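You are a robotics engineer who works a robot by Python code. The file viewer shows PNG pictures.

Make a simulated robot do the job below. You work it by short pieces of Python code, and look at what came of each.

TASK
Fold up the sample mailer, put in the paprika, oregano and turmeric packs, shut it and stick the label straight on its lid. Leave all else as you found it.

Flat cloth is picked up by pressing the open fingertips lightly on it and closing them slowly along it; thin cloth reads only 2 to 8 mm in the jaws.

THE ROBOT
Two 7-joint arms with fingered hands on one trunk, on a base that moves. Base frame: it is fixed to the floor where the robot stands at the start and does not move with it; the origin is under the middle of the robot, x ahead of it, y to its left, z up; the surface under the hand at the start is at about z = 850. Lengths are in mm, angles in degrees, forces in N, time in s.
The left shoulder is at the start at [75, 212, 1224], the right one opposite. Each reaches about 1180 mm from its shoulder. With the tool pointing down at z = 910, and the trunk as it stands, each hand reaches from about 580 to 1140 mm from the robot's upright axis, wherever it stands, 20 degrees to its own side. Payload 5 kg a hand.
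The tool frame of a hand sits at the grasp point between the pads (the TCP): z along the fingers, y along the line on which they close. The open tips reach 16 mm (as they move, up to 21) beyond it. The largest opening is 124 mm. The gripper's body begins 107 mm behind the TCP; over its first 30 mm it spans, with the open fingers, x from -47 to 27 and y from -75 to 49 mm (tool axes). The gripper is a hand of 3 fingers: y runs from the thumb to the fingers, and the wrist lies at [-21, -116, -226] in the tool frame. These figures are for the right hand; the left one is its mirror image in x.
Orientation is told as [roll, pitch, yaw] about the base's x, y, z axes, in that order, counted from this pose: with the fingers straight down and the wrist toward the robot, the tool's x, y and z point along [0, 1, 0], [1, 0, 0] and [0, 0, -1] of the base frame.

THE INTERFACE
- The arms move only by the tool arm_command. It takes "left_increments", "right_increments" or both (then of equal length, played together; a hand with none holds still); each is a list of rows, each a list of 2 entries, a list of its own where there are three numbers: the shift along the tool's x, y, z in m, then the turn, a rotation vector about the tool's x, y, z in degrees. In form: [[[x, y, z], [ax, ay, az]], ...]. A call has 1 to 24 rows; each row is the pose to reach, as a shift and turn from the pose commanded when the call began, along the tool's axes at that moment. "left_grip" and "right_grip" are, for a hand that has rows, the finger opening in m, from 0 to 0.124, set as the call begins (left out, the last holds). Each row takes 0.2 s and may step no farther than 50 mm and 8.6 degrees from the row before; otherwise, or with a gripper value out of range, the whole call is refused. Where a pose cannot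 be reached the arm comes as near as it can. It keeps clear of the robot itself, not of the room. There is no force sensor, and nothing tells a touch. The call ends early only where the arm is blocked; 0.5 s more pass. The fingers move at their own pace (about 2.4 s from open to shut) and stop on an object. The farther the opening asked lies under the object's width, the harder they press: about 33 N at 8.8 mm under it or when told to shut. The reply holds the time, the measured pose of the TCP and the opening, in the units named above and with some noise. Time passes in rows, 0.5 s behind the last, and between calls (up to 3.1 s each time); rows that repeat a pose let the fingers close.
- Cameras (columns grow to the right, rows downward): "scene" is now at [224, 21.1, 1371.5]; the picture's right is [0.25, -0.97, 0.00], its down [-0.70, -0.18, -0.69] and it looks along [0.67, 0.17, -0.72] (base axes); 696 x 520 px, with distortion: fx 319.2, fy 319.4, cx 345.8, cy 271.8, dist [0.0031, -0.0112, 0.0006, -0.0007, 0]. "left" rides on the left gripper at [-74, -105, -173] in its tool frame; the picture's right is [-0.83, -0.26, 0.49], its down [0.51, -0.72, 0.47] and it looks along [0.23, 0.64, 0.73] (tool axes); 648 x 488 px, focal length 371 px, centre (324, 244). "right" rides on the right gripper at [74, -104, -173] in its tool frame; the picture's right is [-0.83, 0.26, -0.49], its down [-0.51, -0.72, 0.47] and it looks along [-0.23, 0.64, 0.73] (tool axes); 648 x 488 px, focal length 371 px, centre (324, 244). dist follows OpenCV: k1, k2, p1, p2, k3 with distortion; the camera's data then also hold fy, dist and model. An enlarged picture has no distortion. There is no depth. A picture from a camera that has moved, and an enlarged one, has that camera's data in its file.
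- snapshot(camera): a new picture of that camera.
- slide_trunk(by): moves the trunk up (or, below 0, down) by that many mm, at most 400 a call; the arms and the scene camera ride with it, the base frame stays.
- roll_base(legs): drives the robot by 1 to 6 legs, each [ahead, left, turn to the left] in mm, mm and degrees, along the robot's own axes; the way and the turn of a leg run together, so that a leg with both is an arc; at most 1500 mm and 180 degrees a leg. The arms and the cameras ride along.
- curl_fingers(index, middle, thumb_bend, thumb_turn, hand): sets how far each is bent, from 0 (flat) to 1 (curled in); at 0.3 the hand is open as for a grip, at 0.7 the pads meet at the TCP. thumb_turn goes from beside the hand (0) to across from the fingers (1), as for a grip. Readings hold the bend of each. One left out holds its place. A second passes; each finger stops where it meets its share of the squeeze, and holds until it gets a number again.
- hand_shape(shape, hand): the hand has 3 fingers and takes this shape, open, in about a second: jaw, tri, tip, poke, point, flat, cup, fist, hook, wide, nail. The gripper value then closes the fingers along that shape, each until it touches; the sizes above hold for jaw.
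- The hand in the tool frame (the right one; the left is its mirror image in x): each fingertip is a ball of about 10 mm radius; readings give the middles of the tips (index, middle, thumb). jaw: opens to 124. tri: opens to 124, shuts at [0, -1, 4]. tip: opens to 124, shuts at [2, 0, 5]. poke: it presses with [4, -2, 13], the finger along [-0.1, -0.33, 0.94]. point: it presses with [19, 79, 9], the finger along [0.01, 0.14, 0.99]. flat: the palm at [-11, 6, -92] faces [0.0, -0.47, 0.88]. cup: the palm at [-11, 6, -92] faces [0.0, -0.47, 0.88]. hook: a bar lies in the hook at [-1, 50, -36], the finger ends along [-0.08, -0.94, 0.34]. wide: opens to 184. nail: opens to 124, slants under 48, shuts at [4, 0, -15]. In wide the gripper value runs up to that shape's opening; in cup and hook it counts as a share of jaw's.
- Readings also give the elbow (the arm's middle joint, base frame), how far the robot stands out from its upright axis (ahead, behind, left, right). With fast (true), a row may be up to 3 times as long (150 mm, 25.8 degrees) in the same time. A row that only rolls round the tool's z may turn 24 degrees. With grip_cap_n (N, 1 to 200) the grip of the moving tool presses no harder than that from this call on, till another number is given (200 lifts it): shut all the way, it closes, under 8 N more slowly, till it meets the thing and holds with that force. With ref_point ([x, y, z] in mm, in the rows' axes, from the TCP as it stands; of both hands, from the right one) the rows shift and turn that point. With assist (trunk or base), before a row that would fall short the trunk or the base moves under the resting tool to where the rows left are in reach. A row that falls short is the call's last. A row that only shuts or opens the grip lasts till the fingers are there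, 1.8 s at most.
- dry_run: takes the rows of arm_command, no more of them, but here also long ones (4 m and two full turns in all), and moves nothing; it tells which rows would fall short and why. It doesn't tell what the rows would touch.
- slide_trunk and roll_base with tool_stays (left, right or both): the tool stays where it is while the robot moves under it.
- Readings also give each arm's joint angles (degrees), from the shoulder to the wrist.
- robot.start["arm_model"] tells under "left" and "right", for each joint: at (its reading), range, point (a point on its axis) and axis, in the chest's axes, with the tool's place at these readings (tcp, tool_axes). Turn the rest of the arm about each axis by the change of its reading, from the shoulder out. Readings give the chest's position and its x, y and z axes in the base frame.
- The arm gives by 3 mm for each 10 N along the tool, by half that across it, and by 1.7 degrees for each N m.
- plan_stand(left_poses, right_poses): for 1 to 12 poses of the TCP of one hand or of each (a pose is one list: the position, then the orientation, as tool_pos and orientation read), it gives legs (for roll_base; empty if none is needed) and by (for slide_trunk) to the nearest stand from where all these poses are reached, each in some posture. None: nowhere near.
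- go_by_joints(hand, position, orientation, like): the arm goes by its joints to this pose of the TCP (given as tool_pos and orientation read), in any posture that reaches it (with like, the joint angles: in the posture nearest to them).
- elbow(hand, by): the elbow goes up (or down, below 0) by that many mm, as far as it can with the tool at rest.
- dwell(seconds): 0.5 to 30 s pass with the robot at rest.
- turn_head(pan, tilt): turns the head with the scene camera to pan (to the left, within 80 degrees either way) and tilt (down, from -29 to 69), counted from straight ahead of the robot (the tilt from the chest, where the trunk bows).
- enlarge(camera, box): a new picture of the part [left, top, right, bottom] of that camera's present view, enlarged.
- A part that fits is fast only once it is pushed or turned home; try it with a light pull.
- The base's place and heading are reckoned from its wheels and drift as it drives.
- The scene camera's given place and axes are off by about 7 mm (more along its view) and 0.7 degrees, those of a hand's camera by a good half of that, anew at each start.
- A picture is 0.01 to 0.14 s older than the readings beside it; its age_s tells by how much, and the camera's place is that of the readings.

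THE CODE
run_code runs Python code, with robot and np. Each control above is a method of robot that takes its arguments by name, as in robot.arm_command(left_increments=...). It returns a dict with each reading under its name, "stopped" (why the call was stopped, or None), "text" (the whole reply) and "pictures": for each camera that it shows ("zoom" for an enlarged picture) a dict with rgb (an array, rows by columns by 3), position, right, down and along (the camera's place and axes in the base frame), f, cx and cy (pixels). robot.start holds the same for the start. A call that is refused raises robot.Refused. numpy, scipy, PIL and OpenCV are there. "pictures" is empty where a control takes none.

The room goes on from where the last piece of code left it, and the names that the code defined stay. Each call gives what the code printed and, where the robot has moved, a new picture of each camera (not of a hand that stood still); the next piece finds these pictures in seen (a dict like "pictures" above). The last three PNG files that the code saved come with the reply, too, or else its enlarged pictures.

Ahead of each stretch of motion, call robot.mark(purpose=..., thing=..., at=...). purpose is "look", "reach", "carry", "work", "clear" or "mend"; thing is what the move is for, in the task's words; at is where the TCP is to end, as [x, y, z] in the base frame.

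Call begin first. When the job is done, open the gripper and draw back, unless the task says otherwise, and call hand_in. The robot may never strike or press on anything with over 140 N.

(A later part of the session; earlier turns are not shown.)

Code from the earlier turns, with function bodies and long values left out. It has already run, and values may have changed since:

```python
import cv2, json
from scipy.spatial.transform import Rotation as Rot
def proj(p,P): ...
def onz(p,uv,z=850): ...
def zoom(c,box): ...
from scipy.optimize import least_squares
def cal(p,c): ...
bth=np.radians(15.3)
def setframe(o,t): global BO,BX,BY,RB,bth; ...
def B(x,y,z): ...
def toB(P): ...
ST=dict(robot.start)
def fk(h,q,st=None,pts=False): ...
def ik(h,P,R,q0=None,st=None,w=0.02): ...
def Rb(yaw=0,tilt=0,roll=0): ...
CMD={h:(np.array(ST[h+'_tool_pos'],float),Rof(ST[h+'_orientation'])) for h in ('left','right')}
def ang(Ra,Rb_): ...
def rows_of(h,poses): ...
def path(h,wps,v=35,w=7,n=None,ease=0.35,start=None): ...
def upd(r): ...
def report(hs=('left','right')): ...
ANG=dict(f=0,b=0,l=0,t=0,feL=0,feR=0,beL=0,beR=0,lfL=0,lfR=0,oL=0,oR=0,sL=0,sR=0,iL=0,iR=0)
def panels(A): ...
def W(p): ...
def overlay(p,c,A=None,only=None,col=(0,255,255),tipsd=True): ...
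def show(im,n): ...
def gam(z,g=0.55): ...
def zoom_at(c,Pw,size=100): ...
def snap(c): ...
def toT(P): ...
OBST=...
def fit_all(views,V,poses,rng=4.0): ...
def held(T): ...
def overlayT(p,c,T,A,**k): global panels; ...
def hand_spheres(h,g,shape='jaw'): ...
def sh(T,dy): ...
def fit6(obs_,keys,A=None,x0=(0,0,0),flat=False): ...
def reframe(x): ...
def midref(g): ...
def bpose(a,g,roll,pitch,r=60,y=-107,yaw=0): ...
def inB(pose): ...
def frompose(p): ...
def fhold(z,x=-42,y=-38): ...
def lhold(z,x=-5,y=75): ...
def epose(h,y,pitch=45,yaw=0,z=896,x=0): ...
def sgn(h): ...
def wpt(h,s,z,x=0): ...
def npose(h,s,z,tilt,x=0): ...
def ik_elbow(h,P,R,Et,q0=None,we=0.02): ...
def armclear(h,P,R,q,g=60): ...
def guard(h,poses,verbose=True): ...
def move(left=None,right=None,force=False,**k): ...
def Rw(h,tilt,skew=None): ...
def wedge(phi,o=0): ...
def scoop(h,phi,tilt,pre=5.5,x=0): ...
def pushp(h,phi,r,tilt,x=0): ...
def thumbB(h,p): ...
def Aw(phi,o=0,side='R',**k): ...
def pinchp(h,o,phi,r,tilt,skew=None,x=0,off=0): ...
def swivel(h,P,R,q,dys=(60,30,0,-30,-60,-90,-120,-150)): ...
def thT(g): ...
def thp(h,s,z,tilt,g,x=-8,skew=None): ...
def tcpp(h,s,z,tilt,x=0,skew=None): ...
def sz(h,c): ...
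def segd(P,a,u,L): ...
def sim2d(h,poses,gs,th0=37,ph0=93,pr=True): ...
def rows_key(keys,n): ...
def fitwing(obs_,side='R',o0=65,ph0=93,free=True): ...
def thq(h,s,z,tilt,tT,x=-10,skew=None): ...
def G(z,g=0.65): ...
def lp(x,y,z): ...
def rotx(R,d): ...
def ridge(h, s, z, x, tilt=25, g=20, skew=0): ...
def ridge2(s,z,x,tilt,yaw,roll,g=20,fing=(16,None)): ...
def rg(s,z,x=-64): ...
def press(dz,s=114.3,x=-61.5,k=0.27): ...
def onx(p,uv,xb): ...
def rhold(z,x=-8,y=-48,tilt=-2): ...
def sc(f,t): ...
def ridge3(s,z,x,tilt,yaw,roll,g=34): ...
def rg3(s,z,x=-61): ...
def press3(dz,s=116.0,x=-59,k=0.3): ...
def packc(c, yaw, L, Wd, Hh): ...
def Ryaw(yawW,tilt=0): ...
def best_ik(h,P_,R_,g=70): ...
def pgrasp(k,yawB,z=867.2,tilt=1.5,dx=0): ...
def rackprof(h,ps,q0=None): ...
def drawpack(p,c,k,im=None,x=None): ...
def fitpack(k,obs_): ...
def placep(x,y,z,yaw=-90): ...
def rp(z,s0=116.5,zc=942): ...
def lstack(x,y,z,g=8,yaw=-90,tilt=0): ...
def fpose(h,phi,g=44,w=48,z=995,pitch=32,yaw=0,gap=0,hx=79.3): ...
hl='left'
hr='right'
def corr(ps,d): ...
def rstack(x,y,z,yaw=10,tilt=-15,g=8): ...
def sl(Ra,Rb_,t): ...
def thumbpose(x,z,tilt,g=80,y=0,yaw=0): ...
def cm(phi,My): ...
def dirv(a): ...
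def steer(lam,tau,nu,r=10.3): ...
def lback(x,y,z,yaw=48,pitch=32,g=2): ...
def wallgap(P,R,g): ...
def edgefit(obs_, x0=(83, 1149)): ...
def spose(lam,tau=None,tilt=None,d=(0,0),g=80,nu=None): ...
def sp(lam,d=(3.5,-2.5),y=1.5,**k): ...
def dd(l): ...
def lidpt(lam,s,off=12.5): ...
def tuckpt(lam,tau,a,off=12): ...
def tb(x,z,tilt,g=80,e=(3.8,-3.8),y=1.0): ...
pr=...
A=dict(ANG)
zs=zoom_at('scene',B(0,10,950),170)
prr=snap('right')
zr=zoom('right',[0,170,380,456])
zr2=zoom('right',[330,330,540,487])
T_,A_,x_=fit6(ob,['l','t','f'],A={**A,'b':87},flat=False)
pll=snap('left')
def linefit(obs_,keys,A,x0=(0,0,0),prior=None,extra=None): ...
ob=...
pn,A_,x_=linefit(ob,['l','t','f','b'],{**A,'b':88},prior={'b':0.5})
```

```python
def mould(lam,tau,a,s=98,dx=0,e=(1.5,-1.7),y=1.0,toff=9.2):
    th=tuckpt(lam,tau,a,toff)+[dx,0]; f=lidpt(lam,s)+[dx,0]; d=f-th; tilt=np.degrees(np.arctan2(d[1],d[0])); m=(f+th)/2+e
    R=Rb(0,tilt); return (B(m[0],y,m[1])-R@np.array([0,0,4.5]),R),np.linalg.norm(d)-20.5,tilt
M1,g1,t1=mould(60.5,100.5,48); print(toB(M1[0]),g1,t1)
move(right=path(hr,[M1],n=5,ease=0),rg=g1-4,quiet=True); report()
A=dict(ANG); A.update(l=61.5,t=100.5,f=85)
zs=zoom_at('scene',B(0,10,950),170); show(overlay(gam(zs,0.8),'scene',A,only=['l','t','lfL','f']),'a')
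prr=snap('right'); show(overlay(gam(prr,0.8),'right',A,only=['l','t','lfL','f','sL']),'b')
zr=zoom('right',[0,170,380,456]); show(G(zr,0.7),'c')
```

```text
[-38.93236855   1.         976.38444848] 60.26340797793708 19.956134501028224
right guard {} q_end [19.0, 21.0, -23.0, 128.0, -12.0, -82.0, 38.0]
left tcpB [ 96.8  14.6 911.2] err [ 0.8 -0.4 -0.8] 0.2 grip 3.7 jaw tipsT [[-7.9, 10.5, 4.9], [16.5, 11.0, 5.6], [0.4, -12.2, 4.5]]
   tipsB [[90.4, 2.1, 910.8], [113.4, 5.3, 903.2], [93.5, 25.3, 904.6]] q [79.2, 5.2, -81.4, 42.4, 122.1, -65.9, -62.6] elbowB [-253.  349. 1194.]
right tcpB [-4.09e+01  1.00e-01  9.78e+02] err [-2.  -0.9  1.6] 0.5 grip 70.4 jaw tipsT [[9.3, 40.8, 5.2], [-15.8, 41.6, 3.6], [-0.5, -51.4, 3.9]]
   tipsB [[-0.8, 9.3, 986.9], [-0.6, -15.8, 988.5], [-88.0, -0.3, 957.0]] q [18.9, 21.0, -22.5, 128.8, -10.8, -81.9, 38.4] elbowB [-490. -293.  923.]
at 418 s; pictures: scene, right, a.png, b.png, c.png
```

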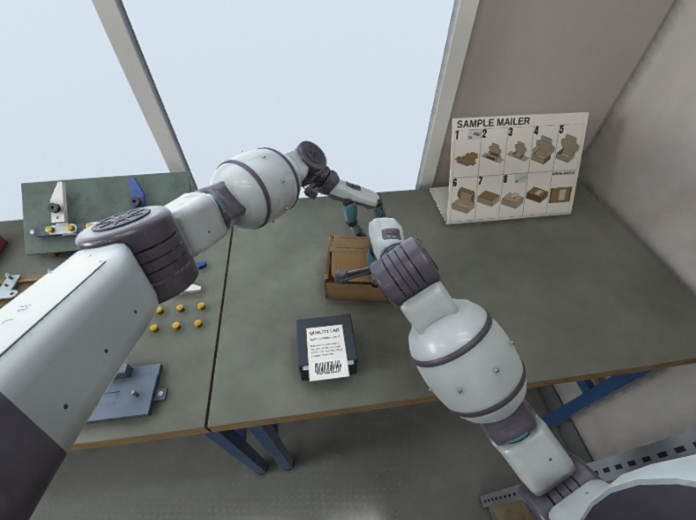

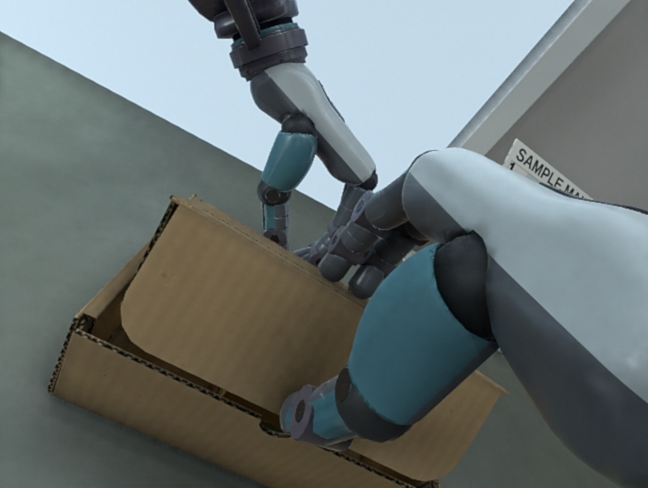

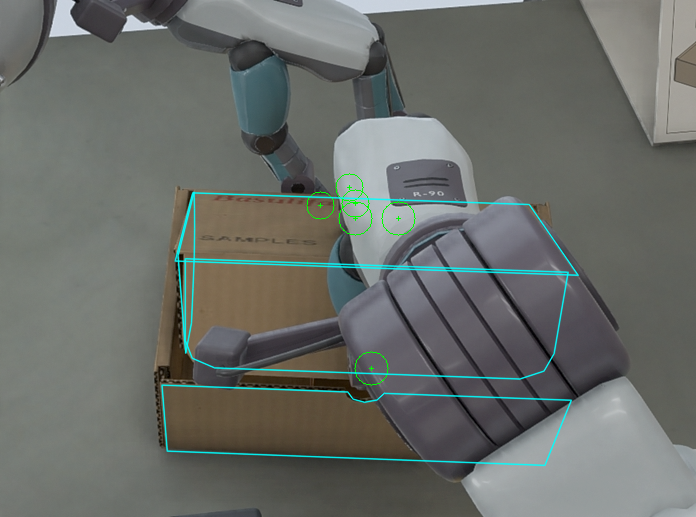

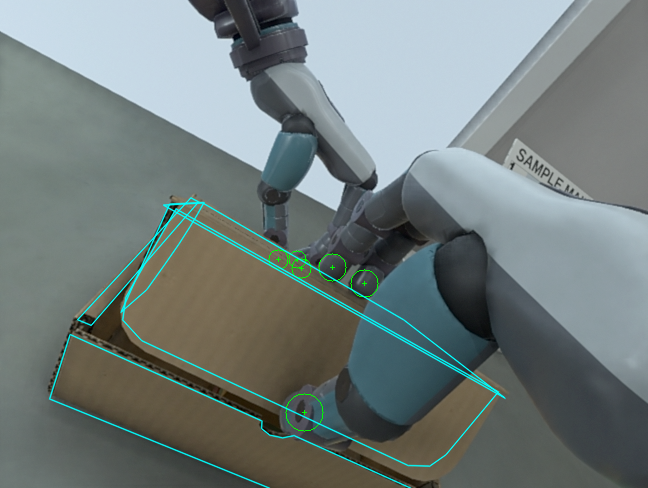

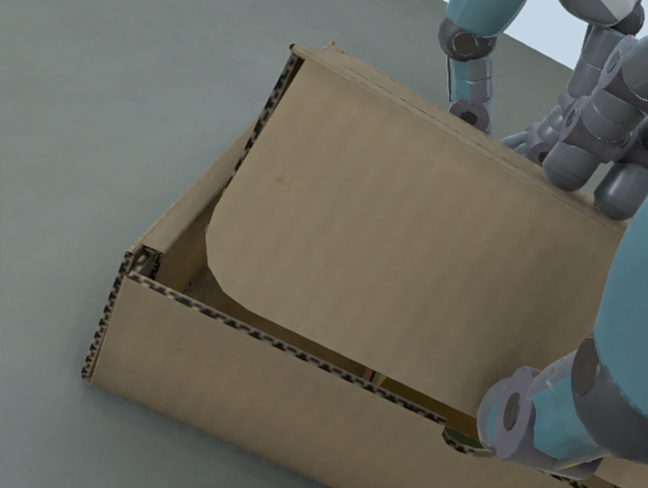

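```python
upd(robot.dwell(0.5)); report(['right'])
print({k:v for k,v in ST.items() if k.startswith('right') and k not in('right_joint angles',)})
```

```text
Traceback (most recent call last):
  File "code248", line 1, in <module>
    upd(robot.dwell(0.5)); report(['right'])
        ~~~~~~~~~~~^^^^^
TypeError: Robot.__getattr__.<locals>.call() takes 0 positional arguments but 1 was given
at 418 s; pictures: none, as the robot has not moved
```

```python
upd(robot.dwell(seconds=0.5)); report(['right'])
print({k:v for k,v in ST.items() if k.startswith('right') and k not in('right_joint angles',)})
```

```text
right tcpB [-40.7   0.  977.7] err [-1.8 -1.   1.3] 0.5 grip 67.7 jaw tipsT [[8.5, 38.8, 5.2], [-15.7, 40.0, 5.0], [0.0, -50.4, 4.6]]
   tipsB [[-2.5, 8.5, 985.9], [-1.4, -15.7, 986.3], [-86.7, 0.1, 956.5]] q [18.9, 21.0, -22.5, 128.8, -10.8, -81.9, 38.3] elbowB [-490. -293.  923.]
{'right_tool_pos': [704.8, 152.9, 977.7], 'right_orientation': [0.4, -19.6, 5.7], 'right_grip_width': 67.7, 'right_shape': 'jaw', 'right_bend': [0.51, 0.5, 0.46, 0.99], 'right_fingertips': [[8.5, 38.8, 5.2], [-15.7, 40.0, 5.0], [0.0, -50.4, 4.6]], 'right_elbow': [287.5, -184.4, 923.3], "right joints allow a turn about the tool's z of": [100.0, -290.0]}
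at 419 s; pictures: scene
```

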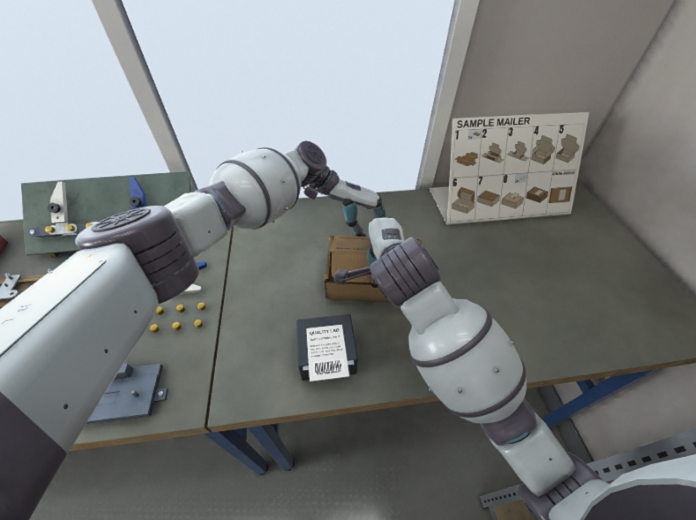

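```python
move(right=[M1]*3,rg=53,quiet=True); report(['right'])
zr=zoom('right',[0,170,380,456]); show(overlay(gam(zr,0.7),'right',A,only=['t','f']),'c')
```

```text
right guard {} q_end [19.0, 21.0, -23.0, 128.0, -12.0, -81.0, 38.0]
right tcpB [-4.11e+01  1.00e-01  9.77e+02] err [-2.2 -0.9  0.6] 0.5 grip 65.9 jaw tipsT [[9.1, 38.6, 4.9], [-16.3, 39.2, 4.5], [-0.3, -48.9, 3.3]]
   tipsB [[-3.1, 9.1, 985.4], [-2.7, -16.3, 985.8], [-86.1, -0.1, 957.5]] q [18.9, 21.0, -22.5, 128.8, -10.8, -81.9, 38.3] elbowB [-490. -293.  923.]
at 420 s; pictures: scene, c.png
```

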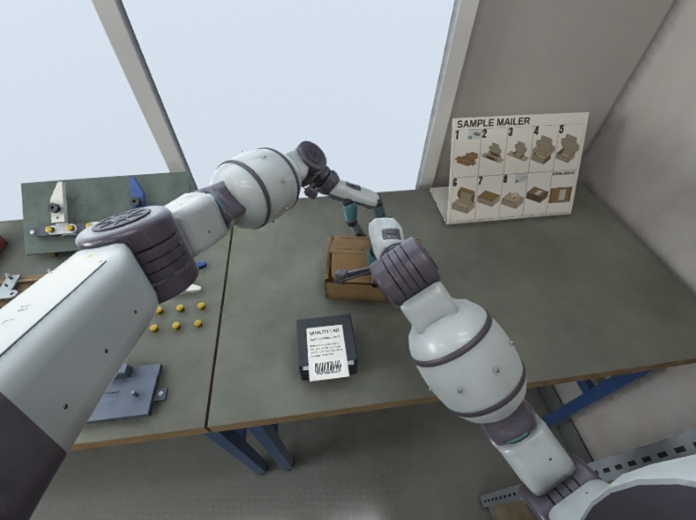

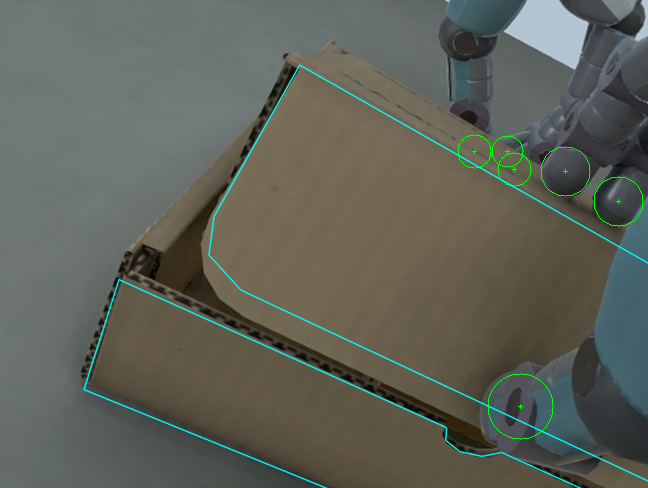

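```python
TT=np.array([0,-49,3.5]); FT=np.array([0,38.8,4.7])
def tmould(lam,tau,a,gap=2,e=(2.2,-1.2),y=1.0,toff=9.2):
    th=tuckpt(lam,tau,a,toff); D=np.linalg.norm(FT-TT)
    from scipy.optimize import brentq
    s=brentq(lambda s:np.linalg.norm(lidpt(lam,s,12.5+gap)-th)-D,20,150); d=lidpt(lam,s,12.5+gap)-th
    tilt=np.degrees(np.arctan2(d[1],d[0]))+np.degrees(np.arctan2(FT[2]-TT[2],FT[1]-TT[1])); R=Rb(0,tilt)
    return (B(th[0]+e[0],y,th[1]+e[1])-R@TT,R),th.round(1),round(s),round(tilt,1)
seq=[tmould(l,t,53,gp) for l,t,gp in ((60.5,94,1),(60.3,97,2),(60.5,99.5,2),(61.3,101,2),(62,101.5,2))]
for s in seq: print(s[1:])
move(right=[s[0] for s in seq],quiet=True); report()
A.update(l=63,t=101)
zs=zoom_at('scene',B(-40,50,950),110); show(overlay(gam(zs,0.8),'scene',A,only=['t','f']),'a')
zr=zoom('right',[0,170,380,456]); show(overlay(gam(zr,0.7),'right',A,only=['t','f']),'b')
show(G(zoom('right',[40,290,300,485]),0.7),'c')
```

```text
(array([-83.6, 958.6]), 99, np.float64(21.0))
(array([-81.2, 957.6]), 98, np.float64(22.1))
(array([-79.3, 955.8]), 95, np.float64(22.3))
(array([-78.4, 952.9]), 94, np.float64(23.1))
(array([-78.3, 950.8]), 93, np.float64(23.8))
right guard {} q_end [17.0, 21.0, -23.0, 128.0, -15.0, -77.0, 40.0]
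left tcpB [ 96.8  14.7 911.4] err [ 0.8 -0.3 -0.6] 0.2 grip 2.5 jaw tipsT [[-7.0, 10.7, 6.3], [16.5, 11.0, 5.6], [0.4, -12.2, 4.5]]
   tipsB [[91.0, 1.9, 909.5], [113.4, 5.4, 903.4], [93.5, 25.4, 904.8]] q [79.2, 5.1, -81.4, 42.2, 122.1, -66.0, -62.7] elbowB [-251.  347. 1193.]
right tcpB [-34.2  -0.  975.1] err [-1.5 -1.   2.5] 0.5 grip 57.9 jaw tipsT [[8.9, 33.8, 4.8], [-16.1, 34.0, 4.7], [1.1, -45.2, 3.6]]
   tipsB [[-1.4, 9.0, 984.4], [-1.1, -16.0, 984.4], [-74.1, 1.0, 953.6]] q [17.1, 21.4, -23.1, 128.3, -14.6, -76.7, 40.0] elbowB [-503. -299.  923.]
at 421 s; pictures: scene, right, a.png, b.png, c.png
```

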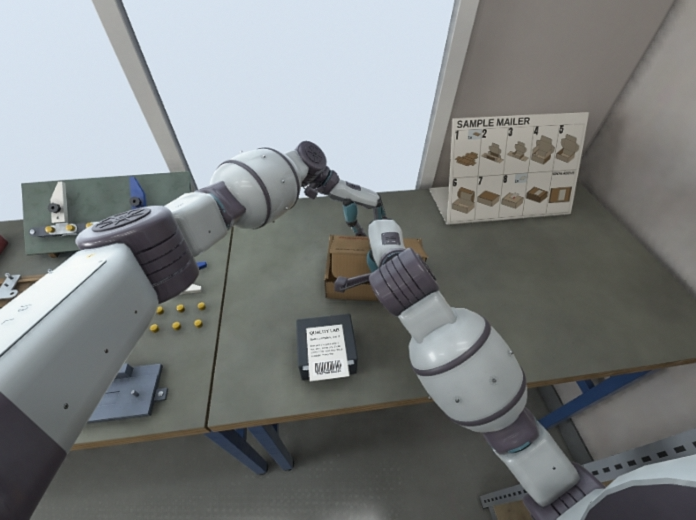

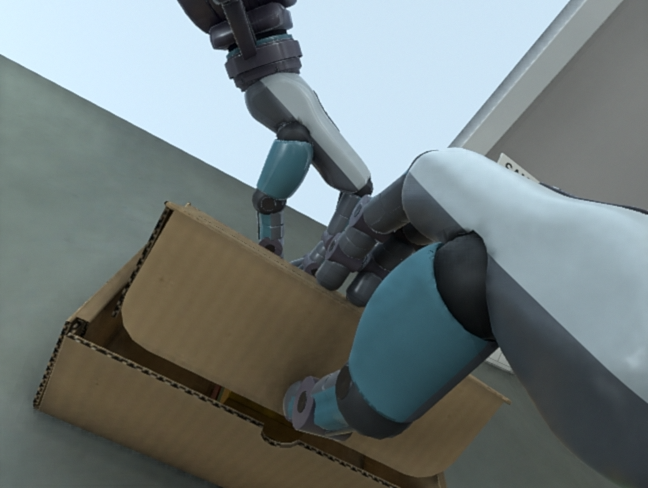

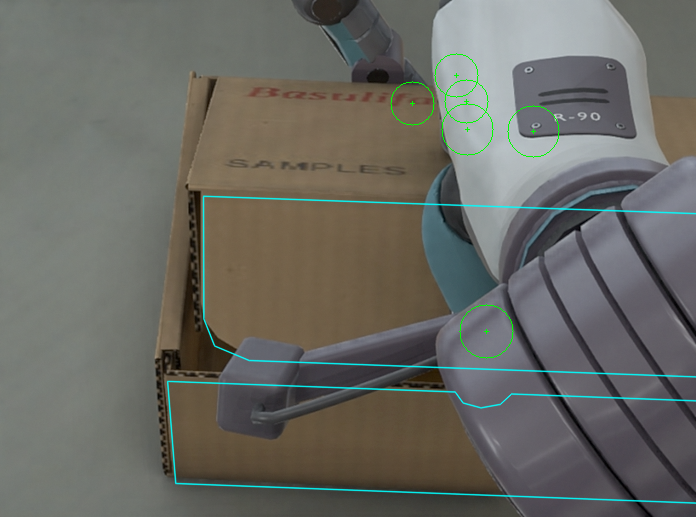

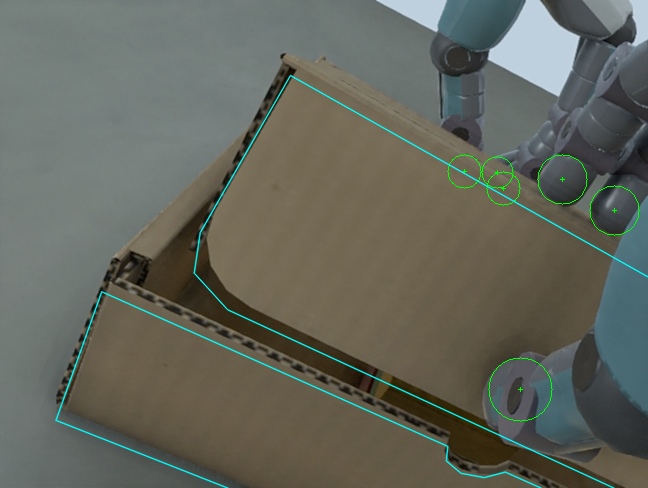

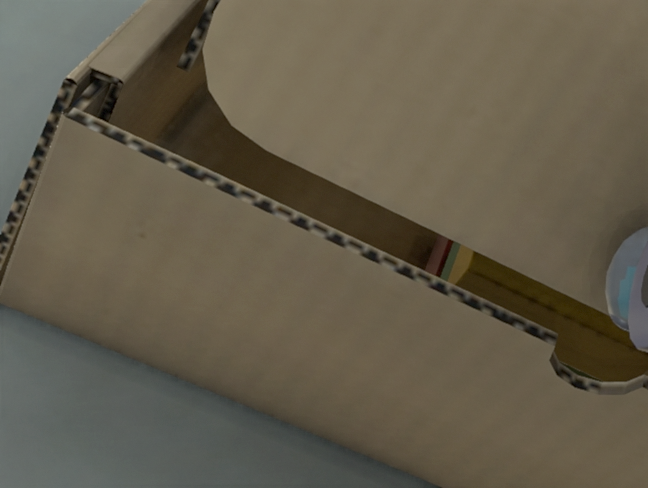

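```python
TT=np.array([0,-45.2,3.6]); FT=np.array([0,33.9,4.7])
seq=[tmould(l,t,a,gp,e=(3,-1.7)) for l,t,a,gp in ((63,102.5,49,-0.5),(65,101.5,47,-1),(67,100,44,-1),(69,98,41,-1.5))]
for s in seq: print(s[1:])
move(right=[s[0] for s in seq],quiet=True); report()
A.update(l=70,t=99)
zs=zoom_at('scene',B(-40,50,950),110); show(overlay(gam(zs,0.8),'scene',A,only=['t','f']),'a')
zr=zoom('right',[0,170,380,456]); show(overlay(gam(zr,0.7),'right',A,only=['t','f']),'b')
show(G(zoom('right',[40,290,300,485]),0.7),'c')
```

```text
(array([-76.8, 951.6]), 99, np.float64(25.2))
(array([-77.8, 948.4]), 98, np.float64(24.5))
(array([-78.9, 946.4]), 96, np.float64(23.3))
(array([-80.2, 944.4]), 95, np.float64(21.7))
right guard {} q_end [17.0, 21.0, -23.0, 127.0, -14.0, -78.0, 40.0]
left tcpB [ 97.   14.7 910.9] err [ 1.  -0.3 -1.1] 0.2 grip 4.3 jaw tipsT [[-8.8, 11.8, 4.8], [16.5, 11.0, 5.6], [0.4, -12.2, 4.5]]
   tipsB [[90.1, 0.9, 911.1], [113.6, 5.4, 902.9], [93.7, 25.4, 904.3]] q [79.2, 5.1, -81.4, 42.3, 122.1, -65.9, -62.7] elbowB [-251.  348. 1196.]
right tcpB [-38.3   1.  965.6] err [-1.8 -0.   2.8] 0.4 grip 53.6 jaw tipsT [[8.6, 30.2, 5.1], [-16.0, 32.7, 3.7], [1.1, -44.4, 4.6]]
   tipsB [[-8.5, 9.7, 972.2], [-6.6, -14.9, 974.4], [-77.8, 2.0, 944.7]] q [17.1, 21.2, -23.0, 127.9, -13.6, -77.8, 39.4] elbowB [-501. -297.  919.]
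at 423 s; pictures: scene, right, a.png, b.png, c.png
```

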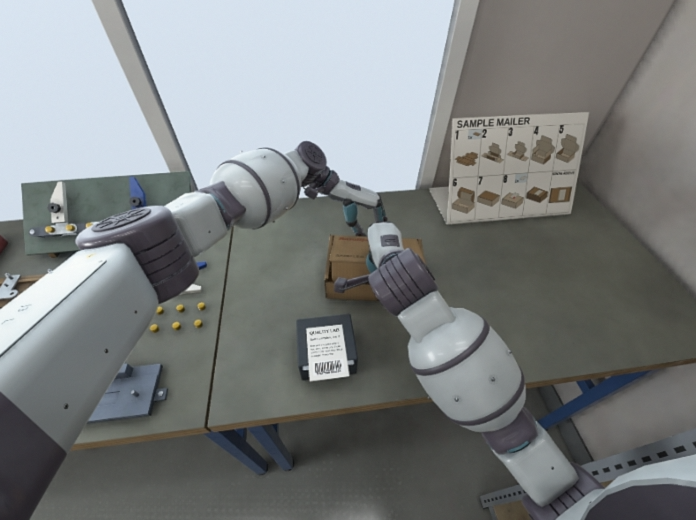

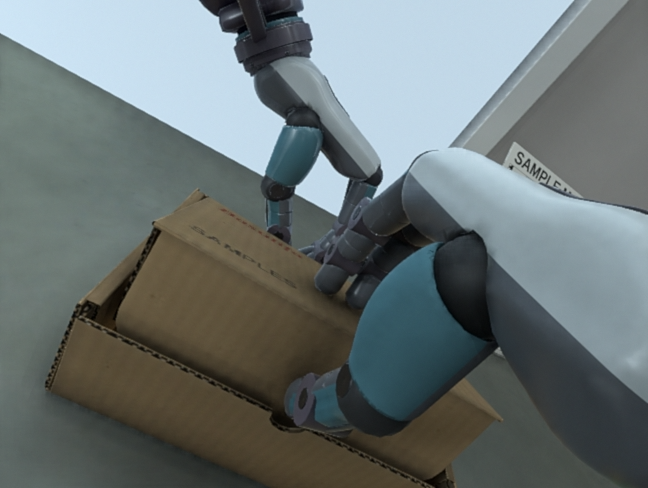

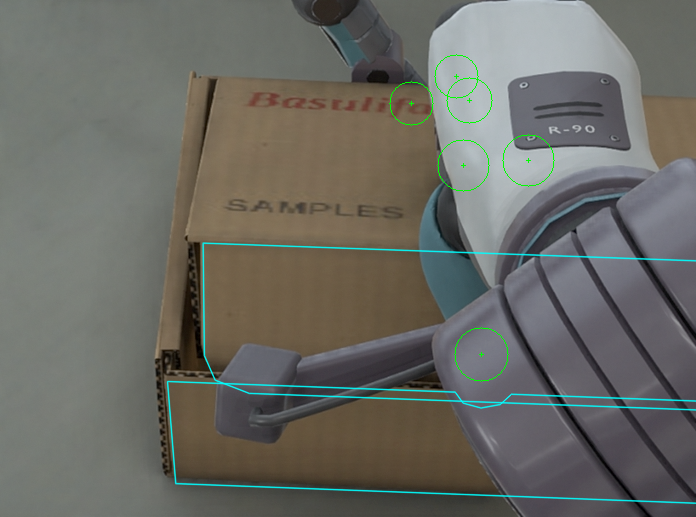

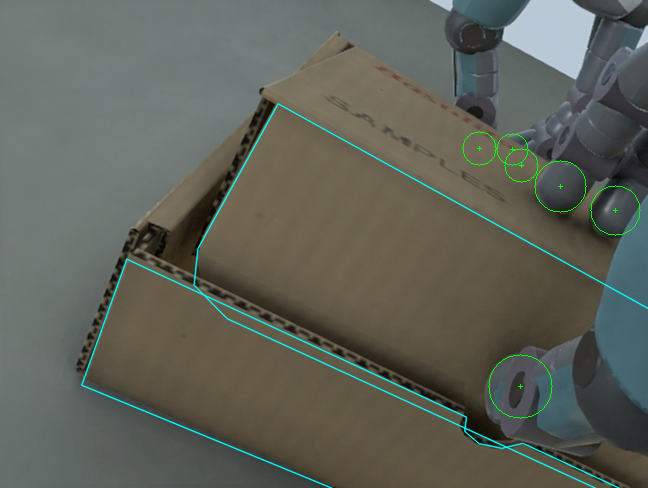

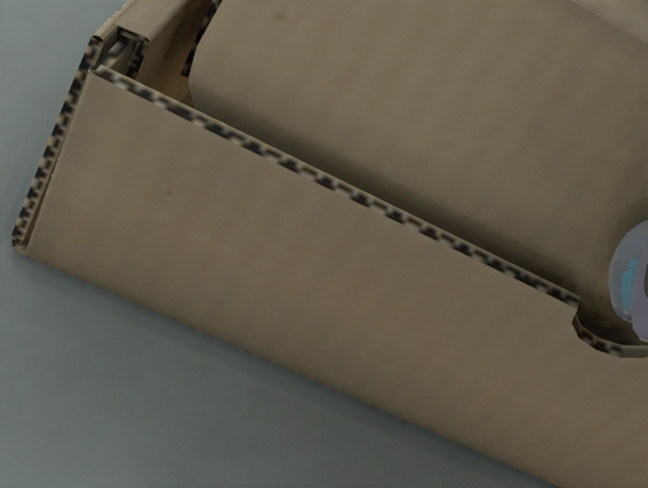

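```python
TT=np.array([0,-43,4.2]); FT=np.array([0,31.5,4.5])
def fmould(lam,thz,s=97,dx=3.5,e=(1.8,-3),y=1.0,off=12):
    f=lidpt(lam,s,off)+[dx,0]; D=np.linalg.norm(FT-TT); tilt=np.degrees(np.arcsin((f[1]-thz)/D)); R=Rb(0,tilt)
    P=B(f[0]+e[0],y,f[1]+e[1])-R@FT; return (P,R),f.round(1),toB(P+R@TT).round(1),round(tilt,1)
seq=[fmould(l,z,s) for l,z,s in ((71,944.3,94.5),(74,944,93.5),(77,944,92.5),(80,944,91.5),(82.5,944,91))]
for s in seq: print(s[1:])
move(right=[s[0] for s in seq],quiet=True); report()
A.update(l=83,t=92)
zs=zoom_at('scene',B(-20,30,930),140); show(G(zs,0.75),'a')
zr=zoom('right',[0,170,380,456]); show(G(zr,0.7),'b')
```

```text
(array([ -3.7, 970.6]), array([-71.7,   1. , 941.6]), np.float64(20.7))
(array([ -4.9, 965.8]), array([-74.4,   1. , 941.3]), np.float64(17.0))
(array([ -5.7, 961. ]), array([-76.5,   1. , 941.3]), np.float64(13.2))
(array([ -6.3, 956.2]), array([-78.1,   1. , 941.3]), np.float64(9.4))
(array([ -7. , 952.3]), array([-79.2,   1. , 941.3]), np.float64(6.4))
right guard {} q_end [23.0, 19.0, -21.0, 123.0, -1.0, -92.0, 35.0]
left tcpB [ 96.2  13.9 911.2] err [ 0.2 -1.1 -0.8] 0.2 grip 3.6 jaw tipsT [[-8.7, 11.3, 5.2], [16.5, 11.0, 5.6], [0.4, -12.2, 4.5]]
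   tipsB [[89.1, 0.4, 910.9], [112.7, 4.6, 903.2], [92.8, 24.6, 904.6]] q [78.9, 4.9, -81.4, 41.7, 122.2, -66.1, -63.0] elbowB [-249.  346. 1196.]
right tcpB [-39.    1.7 953.5] err [-2.   0.7  3.3] 0.6 grip 49.8 jaw tipsT [[9.5, 28.5, 4.7], [-16.0, 33.4, 5.6], [0.2, -42.0, 3.1]]
   tipsB [[-10.2, 11.3, 952.2], [-5.1, -14.1, 951.8], [-80.3, 1.7, 945.4]] q [23.3, 19.4, -20.8, 123.6, -0.9, -91.3, 35.0] elbowB [-459. -276.  930.]
at 424 s; pictures: scene, right, a.png, b.png
```

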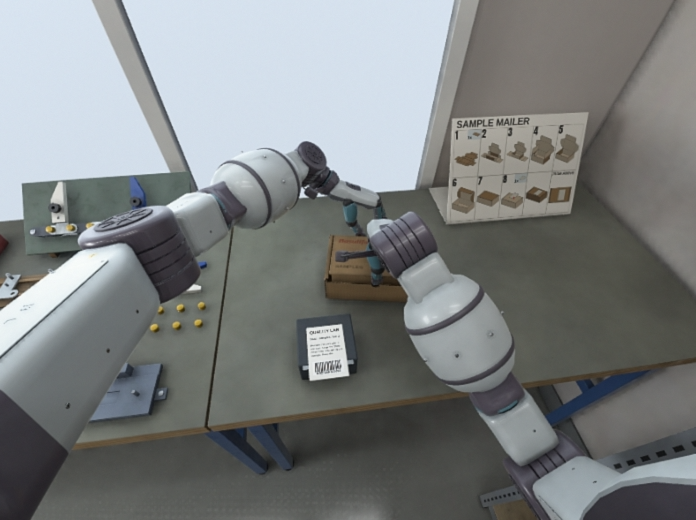

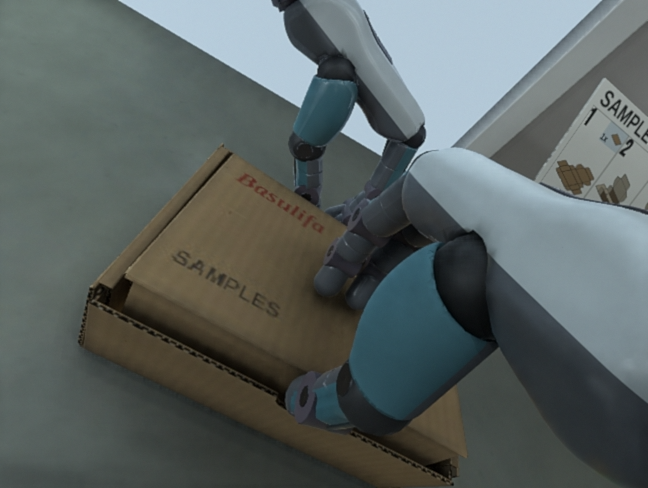

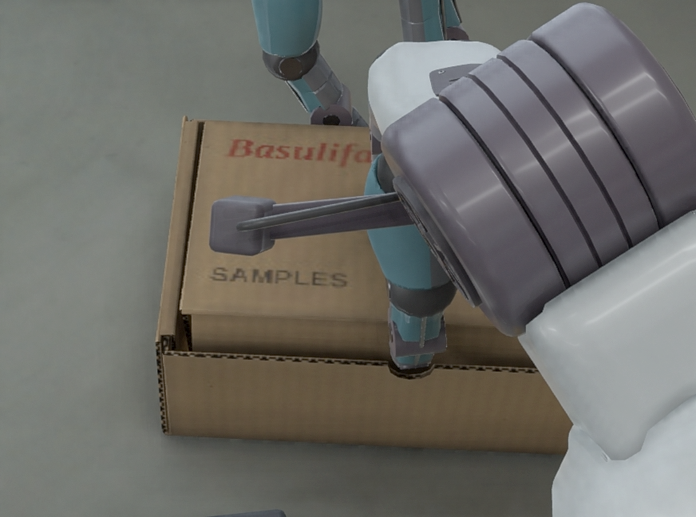

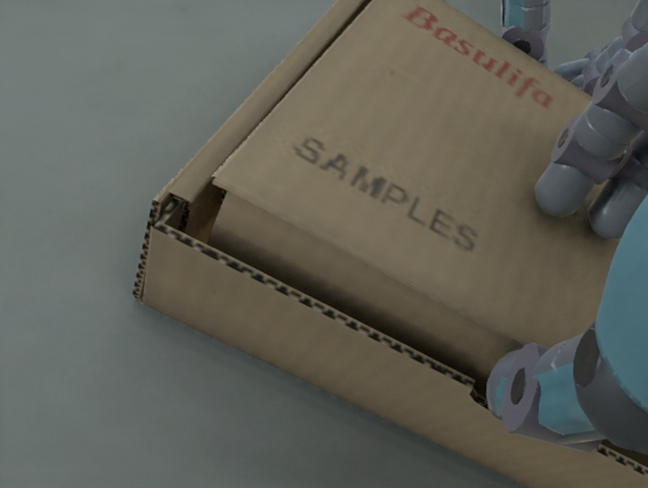

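```python
seq=[fmould(l,z,s,e=(1.8,ez)) for l,z,s,ez in ((85,945,90.5,-3),(87.5,946,90,-3.3),(90,947,90,-3.6),(91.5,948,90,-4.5),(92,948,90,-5.5))]
for s in seq: print(s[1:])
move(right=[s[0] for s in seq],quiet=True); report()
zs=zoom_at('scene',B(-20,30,930),140); show(G(zs,0.75),'a')
zr=zoom('right',[0,130,400,430]); show(G(zr,0.7),'b')
```

```text
(array([ -7.4, 948.3]), array([-80. ,   1. , 942.3]), np.float64(2.6))
(array([ -7.7, 944.4]), array([-80.4,   1. , 943. ]), np.float64(-1.2))
(array([ -8.3, 940.5]), array([-80.7,   1. , 943.7]), np.float64(-5.0))
(array([ -8.6, 938.1]), array([-80.6,   1. , 943.8]), np.float64(-7.6))
(array([ -8.7, 937.4]), array([-80.6,   1. , 942.8]), np.float64(-8.2))
right guard {} q_end [29.0, 17.0, -18.0, 116.0, 8.0, -103.0, 32.0]
left tcpB [ 95.7  14.  911.4] err [-0.3 -1.  -0.6] 0.2 grip 3.6 jaw tipsT [[-8.7, 11.3, 5.2], [16.5, 11.0, 5.6], [0.4, -12.2, 4.5]]
   tipsB [[88.6, 0.6, 911.1], [112.2, 4.7, 903.4], [92.3, 24.7, 904.8]] q [78.8, 4.9, -81.4, 41.6, 122.2, -66.1, -63.0] elbowB [-254.  347. 1197.]
right tcpB [-38.2   2.8 948.1] err [-0.8  1.8  7.3] 1.1 grip 51.4 jaw tipsT [[8.4, 34.6, 3.9], [-16.8, 36.2, 5.7], [0.8, -37.9, 4.1]]
   tipsB [[-4.3, 11.2, 940.0], [-3.0, -14.0, 937.8], [-76.3, 3.6, 948.8]] q [29.1, 16.7, -18.1, 117.2, 8.1, -103.3, 32.1] elbowB [-418. -248.  939.]
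at 425 s; pictures: scene, right, a.png, b.png
```

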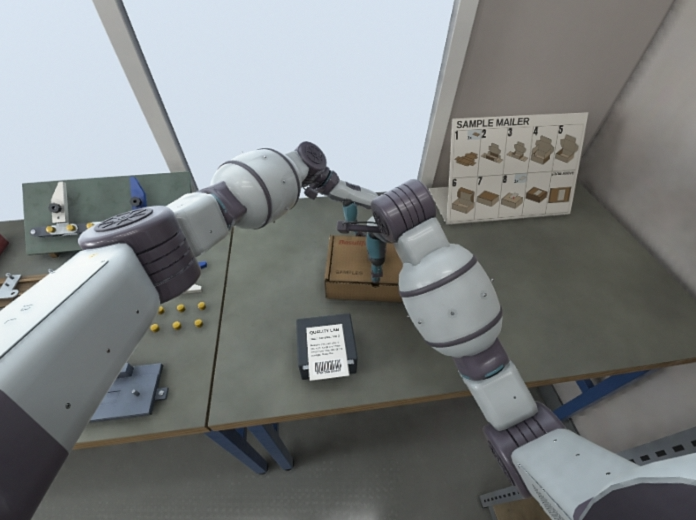

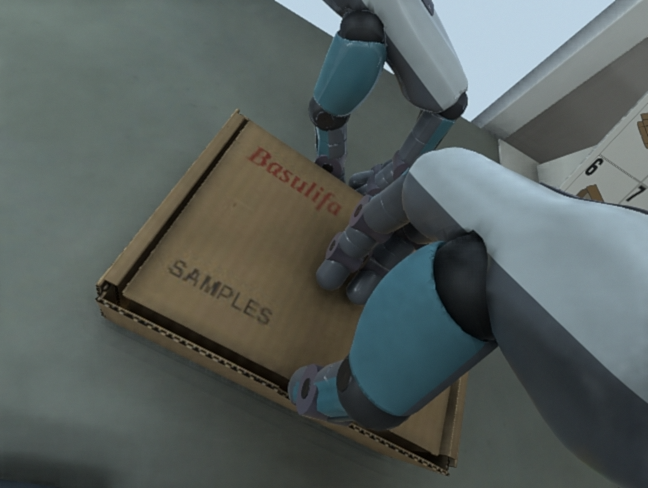

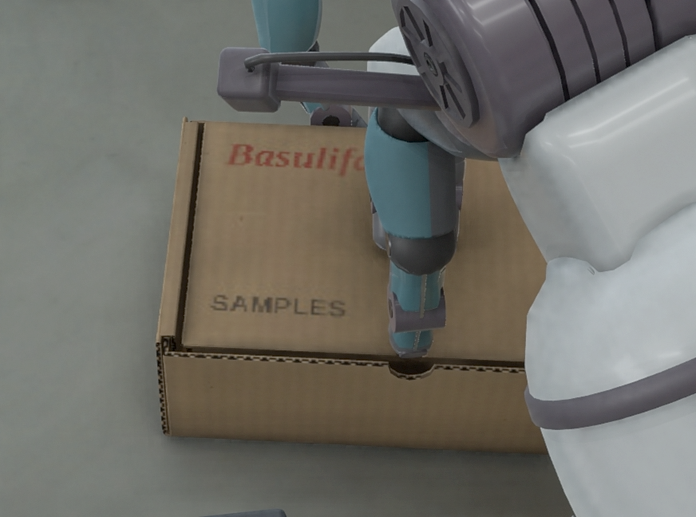

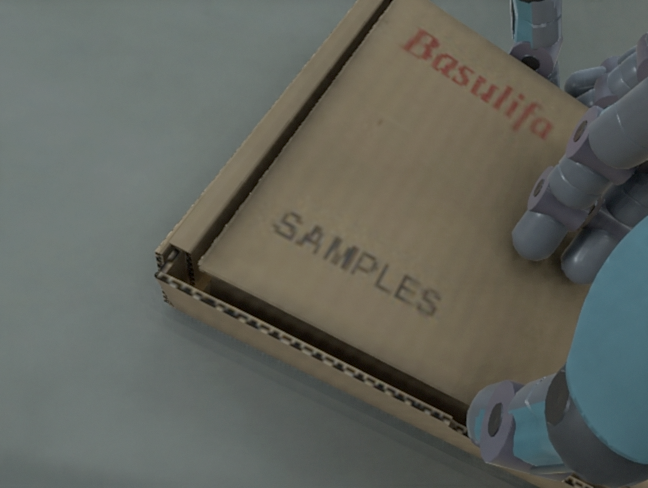

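```python
zl0=zoom('scene',[285,305,375,390]); show(G(zl0,0.9),'a')
zc=zoom('scene',[515,170,580,218]); show(G(zc,0.9),'b')
print(OBST, toT(W(np.array([0,0,0.]))), np.degrees(bth))
```

```text
{'table': ((-372, -900, 800), (335, 1200, 850)), 'holder': ((-304, 127, 850), (-192, 247, 924)), 'window': ((382, -900, 700), (400, 900, 2000)), 'lefttable': ((-340, 480, 850), (335, 1200, 905)), 'rack': ((-1400, -900, 0), (-521, -339, 2000)), 'label': ((-336, 149, 920), (-220, 227, 926))} [-43.78104879  41.84842574   0.        ] 5.80204969365879
at 425 s; pictures: a.png, b.png
```

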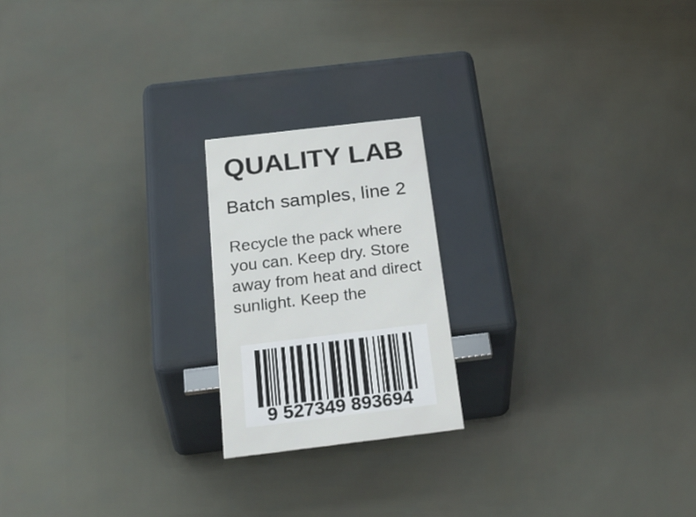

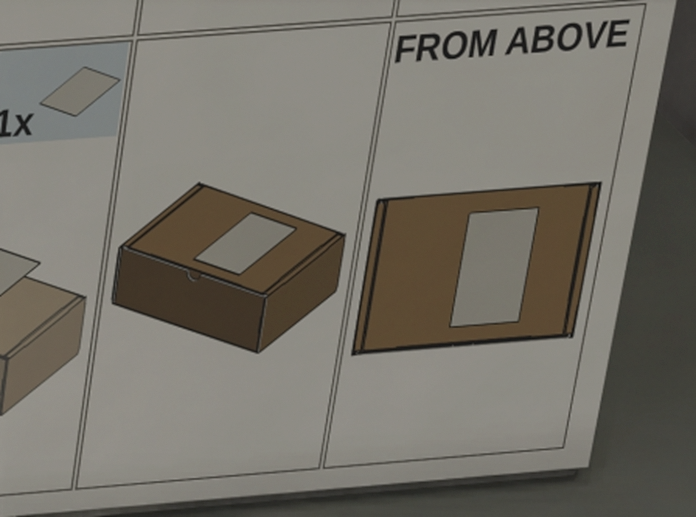

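```python
Hm=cv2.getPerspectiveTransform(np.float32([[377,199],[601,182],[572,337],[353,355]]),np.float32([[79,122],[79,-122],[-79,-122],[-79,122]]))
print(cv2.perspectiveTransform(np.float32([[[469,213],[538,208],[519,322],[450,327]]]),Hm)[0].round(1))
q=cal(zl0,'scene')
for z in (915,920,925):
    c=np.array([toB(onz(q,uv,z)) for uv in ((205,139),(419,116),(464,428),(223,459))]); print(z,c[:,:2].round(1).tolist(),[round(np.linalg.norm(c[i]-c[(i+1)%4]),1) for i in range(4)])
def Rlab(az,pitch=0,incl=0,flip=False):
    # thumb on top; az: heading of the fingers; incl: the whole turned about y so the far end dips
    z=np.array([np.cos(np.radians(az))*np.cos(np.radians(pitch)),np.sin(np.radians(az))*np.cos(np.radians(pitch)),-np.sin(np.radians(pitch))])
    y=np.array([0,0,-1.]); y=y-z*(y@z); y/=np.linalg.norm(y); x=np.cross(y,z)
    return RB@Rot.from_euler('y',incl,degrees=True).as_matrix()@np.array([x,y,z]).T
rng=np.random.default_rng(0)
def allik(h,P,R,n=25):
    out=[]; rg=np.array(robot.start['arm_model'][h]['range'])
    for s in [ST[h+'_joint angles']]+[rng.uniform(rg[:,0]*0.8,rg[:,1]*0.8) for _ in range(n)]:
        q,e,er=ik(h,P,R,s)
        if max(e,er)<1: out.append((q.round(0).astype(int).tolist(),toB(fk(h,q,pts=True)[2][3][0]).round(0).astype(int).tolist()))
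    return out
for az in (-30,-45,-60,-90):
    print('az',az)
    for nm,P,R in (('pick',B(-258,173,924),Rlab(az,8)),('place',B(-35,-22,975),Rlab(az,8,25))):
        o=allik('left',P,R,8); print('  ',nm,o[:4])
```

```text
[[ 57.9  18.4]
 [ 57.6 -57.1]
 [-58.6 -58.6]
 [-57.9  18.3]]
915 [[-196.8, 152.6], [-184.0, 76.8], [-298.4, 56.9], [-311.8, 133.3]] [np.float64(76.9), np.float64(116.1), np.float64(77.6), np.float64(116.6)]
920 [[-199.6, 151.8], [-186.9, 76.6], [-300.4, 56.9], [-313.7, 132.7]] [np.float64(76.2), np.float64(115.2), np.float64(76.9), np.float64(115.6)]
925 [[-202.5, 151.0], [-189.9, 76.5], [-302.4, 56.9], [-315.6, 132.1]] [np.float64(75.6), np.float64(114.2), np.float64(76.3), np.float64(114.7)]
az -30
   pick [([63, 57, -105, 140, -2, -55, -111], [-537, 677, 1183]), ([98, 39, -146, 140, -14, -59, -75], [-368, 613, 1323]), ([0, 39, -34, 140, 16, -62, -167], [-782, 536, 982]), ([-10, 22, -19, 140, 20, -68, 171], [-844, 401, 933])]
   place [([94, 20, -105, 107, 66, -52, -121], [-265, 473, 1307]), ([59, 17, -65, 107, 49, -83, -141], [-357, 433, 1068]), ([82, 22, -92, 107, -119, 63, 53], [-289, 481, 1223]), ([95, 20, -106, 107, -114, 51, 60], [-263, 471, 1313])]
az -45
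   pick [([63, 62, -101, 137, 13, -38, -134], [-571, 698, 1207]), ([-9, -22, 10, 137, 27, -99, 113], [-770, 71, 932]), ([15, 55, -46, 137, 32, -49, -171], [-711, 638, 1070]), ([0, 41, -27, 137, 37, -59, 171], [-779, 553, 994])]
   place [([89, 25, -100, 104, 77, -47, -147], [-291, 507, 1271]), ([111, 16, -127, 104, -89, 23, 37], [-254, 446, 1431]), ([44, 10, -44, 104, -131, 91, 10], [-421, 372, 985]), ([42, 8, -41, 104, -134, 94, 7], [-431, 350, 972])]
az -60
   pick [([76, 64, -111, 133, 36, -24, -160], [-552, 706, 1254]), ([14, 53, -38, 133, 56, -51, 160], [-713, 635, 1065]), ([-4, 4, 1, 133, 46, -96, 124], [-782, 280, 895]), ([32, 62, -60, 133, 53, -40, 171], [-657, 681, 1136])]
   place [([91, 26, -104, 99, -80, 40, 2], [-292, 516, 1289]), ([42, 8, -37, 99, 58, -94, 171], [-429, 356, 975]), ([35, -3, -24, 99, 46, -105, 162], [-456, 263, 948]), ([118, 10, -141, 99, -9, 16, -48], [-248, 403, 1481])]
az -90
   pick [([110, 47, -146, 120, 148, -14, 84], [-416, 653, 1391]), ([58, 61, -80, 120, -84, 46, -59], [-570, 692, 1192]), ([65, 61, -89, 120, 99, -42, 120], [-554, 696, 1215]), ([110, 47, -146, 120, -32, 14, -96], [-416, 653, 1391])]
   place [([102, 16, -126, 81, 163, -48, 109], [-250, 450, 1361]), ([42, -5, -18, 81, 60, -114, 134], [-408, 255, 978]), ([78, 23, -86, 81, 120, -65, 134], [-306, 489, 1193]), ([68, 21, -71, 81, -72, 74, -42], [-330, 472, 1130])]
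at 425 s; pictures: none, as the robot has not moved
```

```python
ANG.update(l=91,t=89,f=84.5,lfL=92,lfR=94)
def trace(h,ps,q0=None,step=1):
    q=np.array(ST[h+'_joint angles'] if q0 is None else q0,float); out=[]
    for i,(P_,R_) in enumerate(ps):
        q,e,er=ik(h,P_,R_,q)
        if i%step==0 or i==len(ps)-1: print(i,q.round(0).astype(int).tolist(),round(max(e,er),1),toB(fk(h,q,pts=True)[2][3][0]).round(0))
    return q
LYAW=9.6
for rel in (-45,-55,-65):
    Rp=Rlab(rel+LYAW,6); PK_=(B(-296,96,922),Rp); pre=(PK_[0]-Rp[:,2]*55+[0,0,5],Rp); La=CMD['left'][1]
    pl=path(hl,[(B(120,45,935),La),(B(110,150,990),sl(La,Rp,0.15)),(B(-20,250,1040),sl(La,Rp,0.5)),(B(-220,250,1020),sl(La,Rp,0.85)),(pre[0]+[0,0,40],Rp),pre,PK_],v=40,w=7)
    print('rel',rel,len(pl),ang(La,Rp)); q=trace(hl,pl,step=8)
    Rq=Rlab(rel,6,30); pl2=path(hl,[(PK_[0]+[0,0,50],Rp),(B(-33,-20,990),Rq)],start=PK_,v=30); trace(hl,pl2,q,step=8)
```

```text
rel -45 33 161.97704255428764
0 [80, 5, -81, 39, 123, -68, -64] 0.0 [-248.  345. 1204.]
8 [87, 25, -84, 70, 111, -70, -81] 0.0 [-290.  504. 1267.]
16 [89, 49, -89, 115, 82, -60, -99] 0.0 [-423.  654. 1301.]
24 [80, 67, -104, 143, 33, -43, -117] 17.4 [-568.  717. 1282.]
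32 [57, 49, -105, 141, -7, -60, -113] 0.0 [-514.  638. 1128.]
0 [59, 49, -105, 143, -6, -61, -114] 0.7 [-510.  640. 1134.]
8 [84, 36, -100, 125, 49, -51, -126] 0.0 [-352.  577. 1242.]
13 [88, 26, -96, 103, 82, -50, -150] 0.0 [-294.  510. 1265.]
rel -55 34 168.66210283480427
0 [80, 5, -81, 39, 123, -68, -64] 0.0 [-248.  345. 1204.]
8 [86, 24, -82, 68, 113, -70, -84] 0.0 [-289.  499. 1259.]
16 [87, 49, -85, 110, 90, -61, -108] 0.0 [-422.  650. 1288.]
24 [76, 71, -94, 141, 49, -43, -132] 0.0 [-599.  725. 1285.]
32 [56, 57, -102, 142, 0, -47, -127] 0.0 [-559.  673. 1158.]
33 [57, 54, -101, 140, 1, -48, -127] 0.0 [-539.  660. 1146.]
0 [58, 54, -101, 142, 3, -50, -127] 0.0 [-535.  662. 1153.]
8 [84, 38, -101, 122, 61, -42, -144] 0.0 [-365.  593. 1250.]
13 [86, 27, -95, 100, 94, -48, -168] 0.0 [-303.  520. 1255.]
rel -65 34 175.39483666025143
0 [80, 5, -81, 39, 123, -68, -64] 0.0 [-248.  345. 1204.]
8 [85, 24, -81, 67, 114, -70, -87] 0.0 [-291.  500. 1252.]
16 [84, 49, -81, 107, 96, -61, -117] 0.0 [-428.  651. 1273.]
24 [73, 72, -88, 137, 67, -41, -151] 0.0 [-608.  726. 1283.]
32 [53, 60, -94, 139, 17, -37, -148] 0.0 [-585.  685. 1168.]
33 [54, 57, -94, 138, 17, -39, -147] 0.0 [-565.  672. 1152.]
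0 [55, 57, -94, 140, 18, -40, -147] 0.0 [-562.  675. 1160.]
8 [78, 40, -93, 119, 76, -43, -169] 0.0 [-388.  602. 1217.]
13 [79, 27, -86, 101, 90, -54, -171] 7.8 [-319.  520. 1209.]
at 425 s; pictures: none, as the robot has not moved
```

```python
def dryp(h,wps):
    return robot.dry_run(**{h+'_increments':rows_of(h,wps)})
for rel in (-50,-60,-70):
    Rp=Rlab(rel+LYAW,6); PK_=(B(-296,96,922),Rp); pre=(PK_[0]-Rp[:,2]*45+[0,0,5],Rp); La=CMD['left'][1]
    Rq=Rlab(rel,6,30)
    w=[(B(110,150,990),sl(La,Rp,0.15)),(B(-20,230,1020),sl(La,Rp,0.5)),(B(-200,200,990),sl(La,Rp,0.85)),(pre[0]+[0,0,25],Rp),pre,PK_,(PK_[0]+[0,0,50],Rp),(B(-33,-20,1000),Rq),(B(-33,-20,982),Rq),(B(-100,-20,990),Rq)]
    r=dryp(hl,w); print(rel,r['text'][:600]); print({k:v for k,v in r.items() if k not in('text','pictures')})
```

```text
-50 left hand would fall short: row 4, 5, 7, 8, 9, 10 (row 4: joint 4 at its end (1 is at the shoulder); short by 96.0 mm and 15.0 degrees; the last pose is in reach with the trunk moved by -150.0 mm; with assist the robot looks for a place from which the rows are in reach)
left fingertips at the last pose, as now bent (base frame): [[650.0, 130.0, 976.0], [635.0, 113.0, 985.0], [657.0, 124.0, 999.0]]
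{'stopped': None, 'left hand would fall short': 'row 4, 5, 7, 8, 9, 10 (row 4: joint 4 at its end (1 is at the shoulder); short by 96.0 mm and 15.0 degrees; the last pose is in reach with the trunk moved by -150.0 mm; with assist the robot looks for a place from which the rows are in reach)', 'left fingertips at the last pose, as now bent (base frame)': [[650.0, 130.0, 976.0], [635.0, 113.0, 985.0], [657.0, 124.0, 999.0]]}
-60 left hand would fall short: row 4, 7 (row 4: joint 4 at its end (1 is at the shoulder); short by 42.0 mm and 7.0 degrees; another posture of the arm reaches the last pose; with assist the robot looks for a place from which the rows are in reach)
left fingertips at the last pose, as now bent (base frame): [[650.0, 129.0, 975.0], [633.0, 114.0, 986.0], [656.0, 123.0, 1000.0]]
{'stopped': None, 'left hand would fall short': 'row 4, 7 (row 4: joint 4 at its end (1 is at the shoulder); short by 42.0 mm and 7.0 degrees; another posture of the arm reaches the last pose; with assist the robot looks for a place from which the rows are in reach)', 'left fingertips at the last pose, as now bent (base frame)': [[650.0, 129.0, 975.0], [633.0, 114.0, 986.0], [656.0, 123.0, 1000.0]]}
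-70 left hand would fall short: row 8, 9, 10 (row 8: joint 7 at its end (1 is at the shoulder); short by 117.0 mm and 17.0 degrees; another posture of the arm reaches the last pose; with assist the robot looks for a place from which the rows are in reach)
left fingertips at the last pose, as now bent (base frame): [[650.0, 127.0, 975.0], [631.0, 116.0, 987.0], [656.0, 123.0, 1000.0]]
{'stopped': None, 'left hand would fall short': 'row 8, 9, 10 (row 8: joint 7 at its end (1 is at the shoulder); short by 117.0 mm and 17.0 degrees; another posture of the arm reaches the last pose; with assist the robot looks for a place from which the rows are in reach)', 'left fingertips at the last pose, as now bent (base frame)': [[650.0, 127.0, 975.0], [631.0, 116.0, 987.0], [656.0, 123.0, 1000.0]]}
at 425 s; pictures: scene
```

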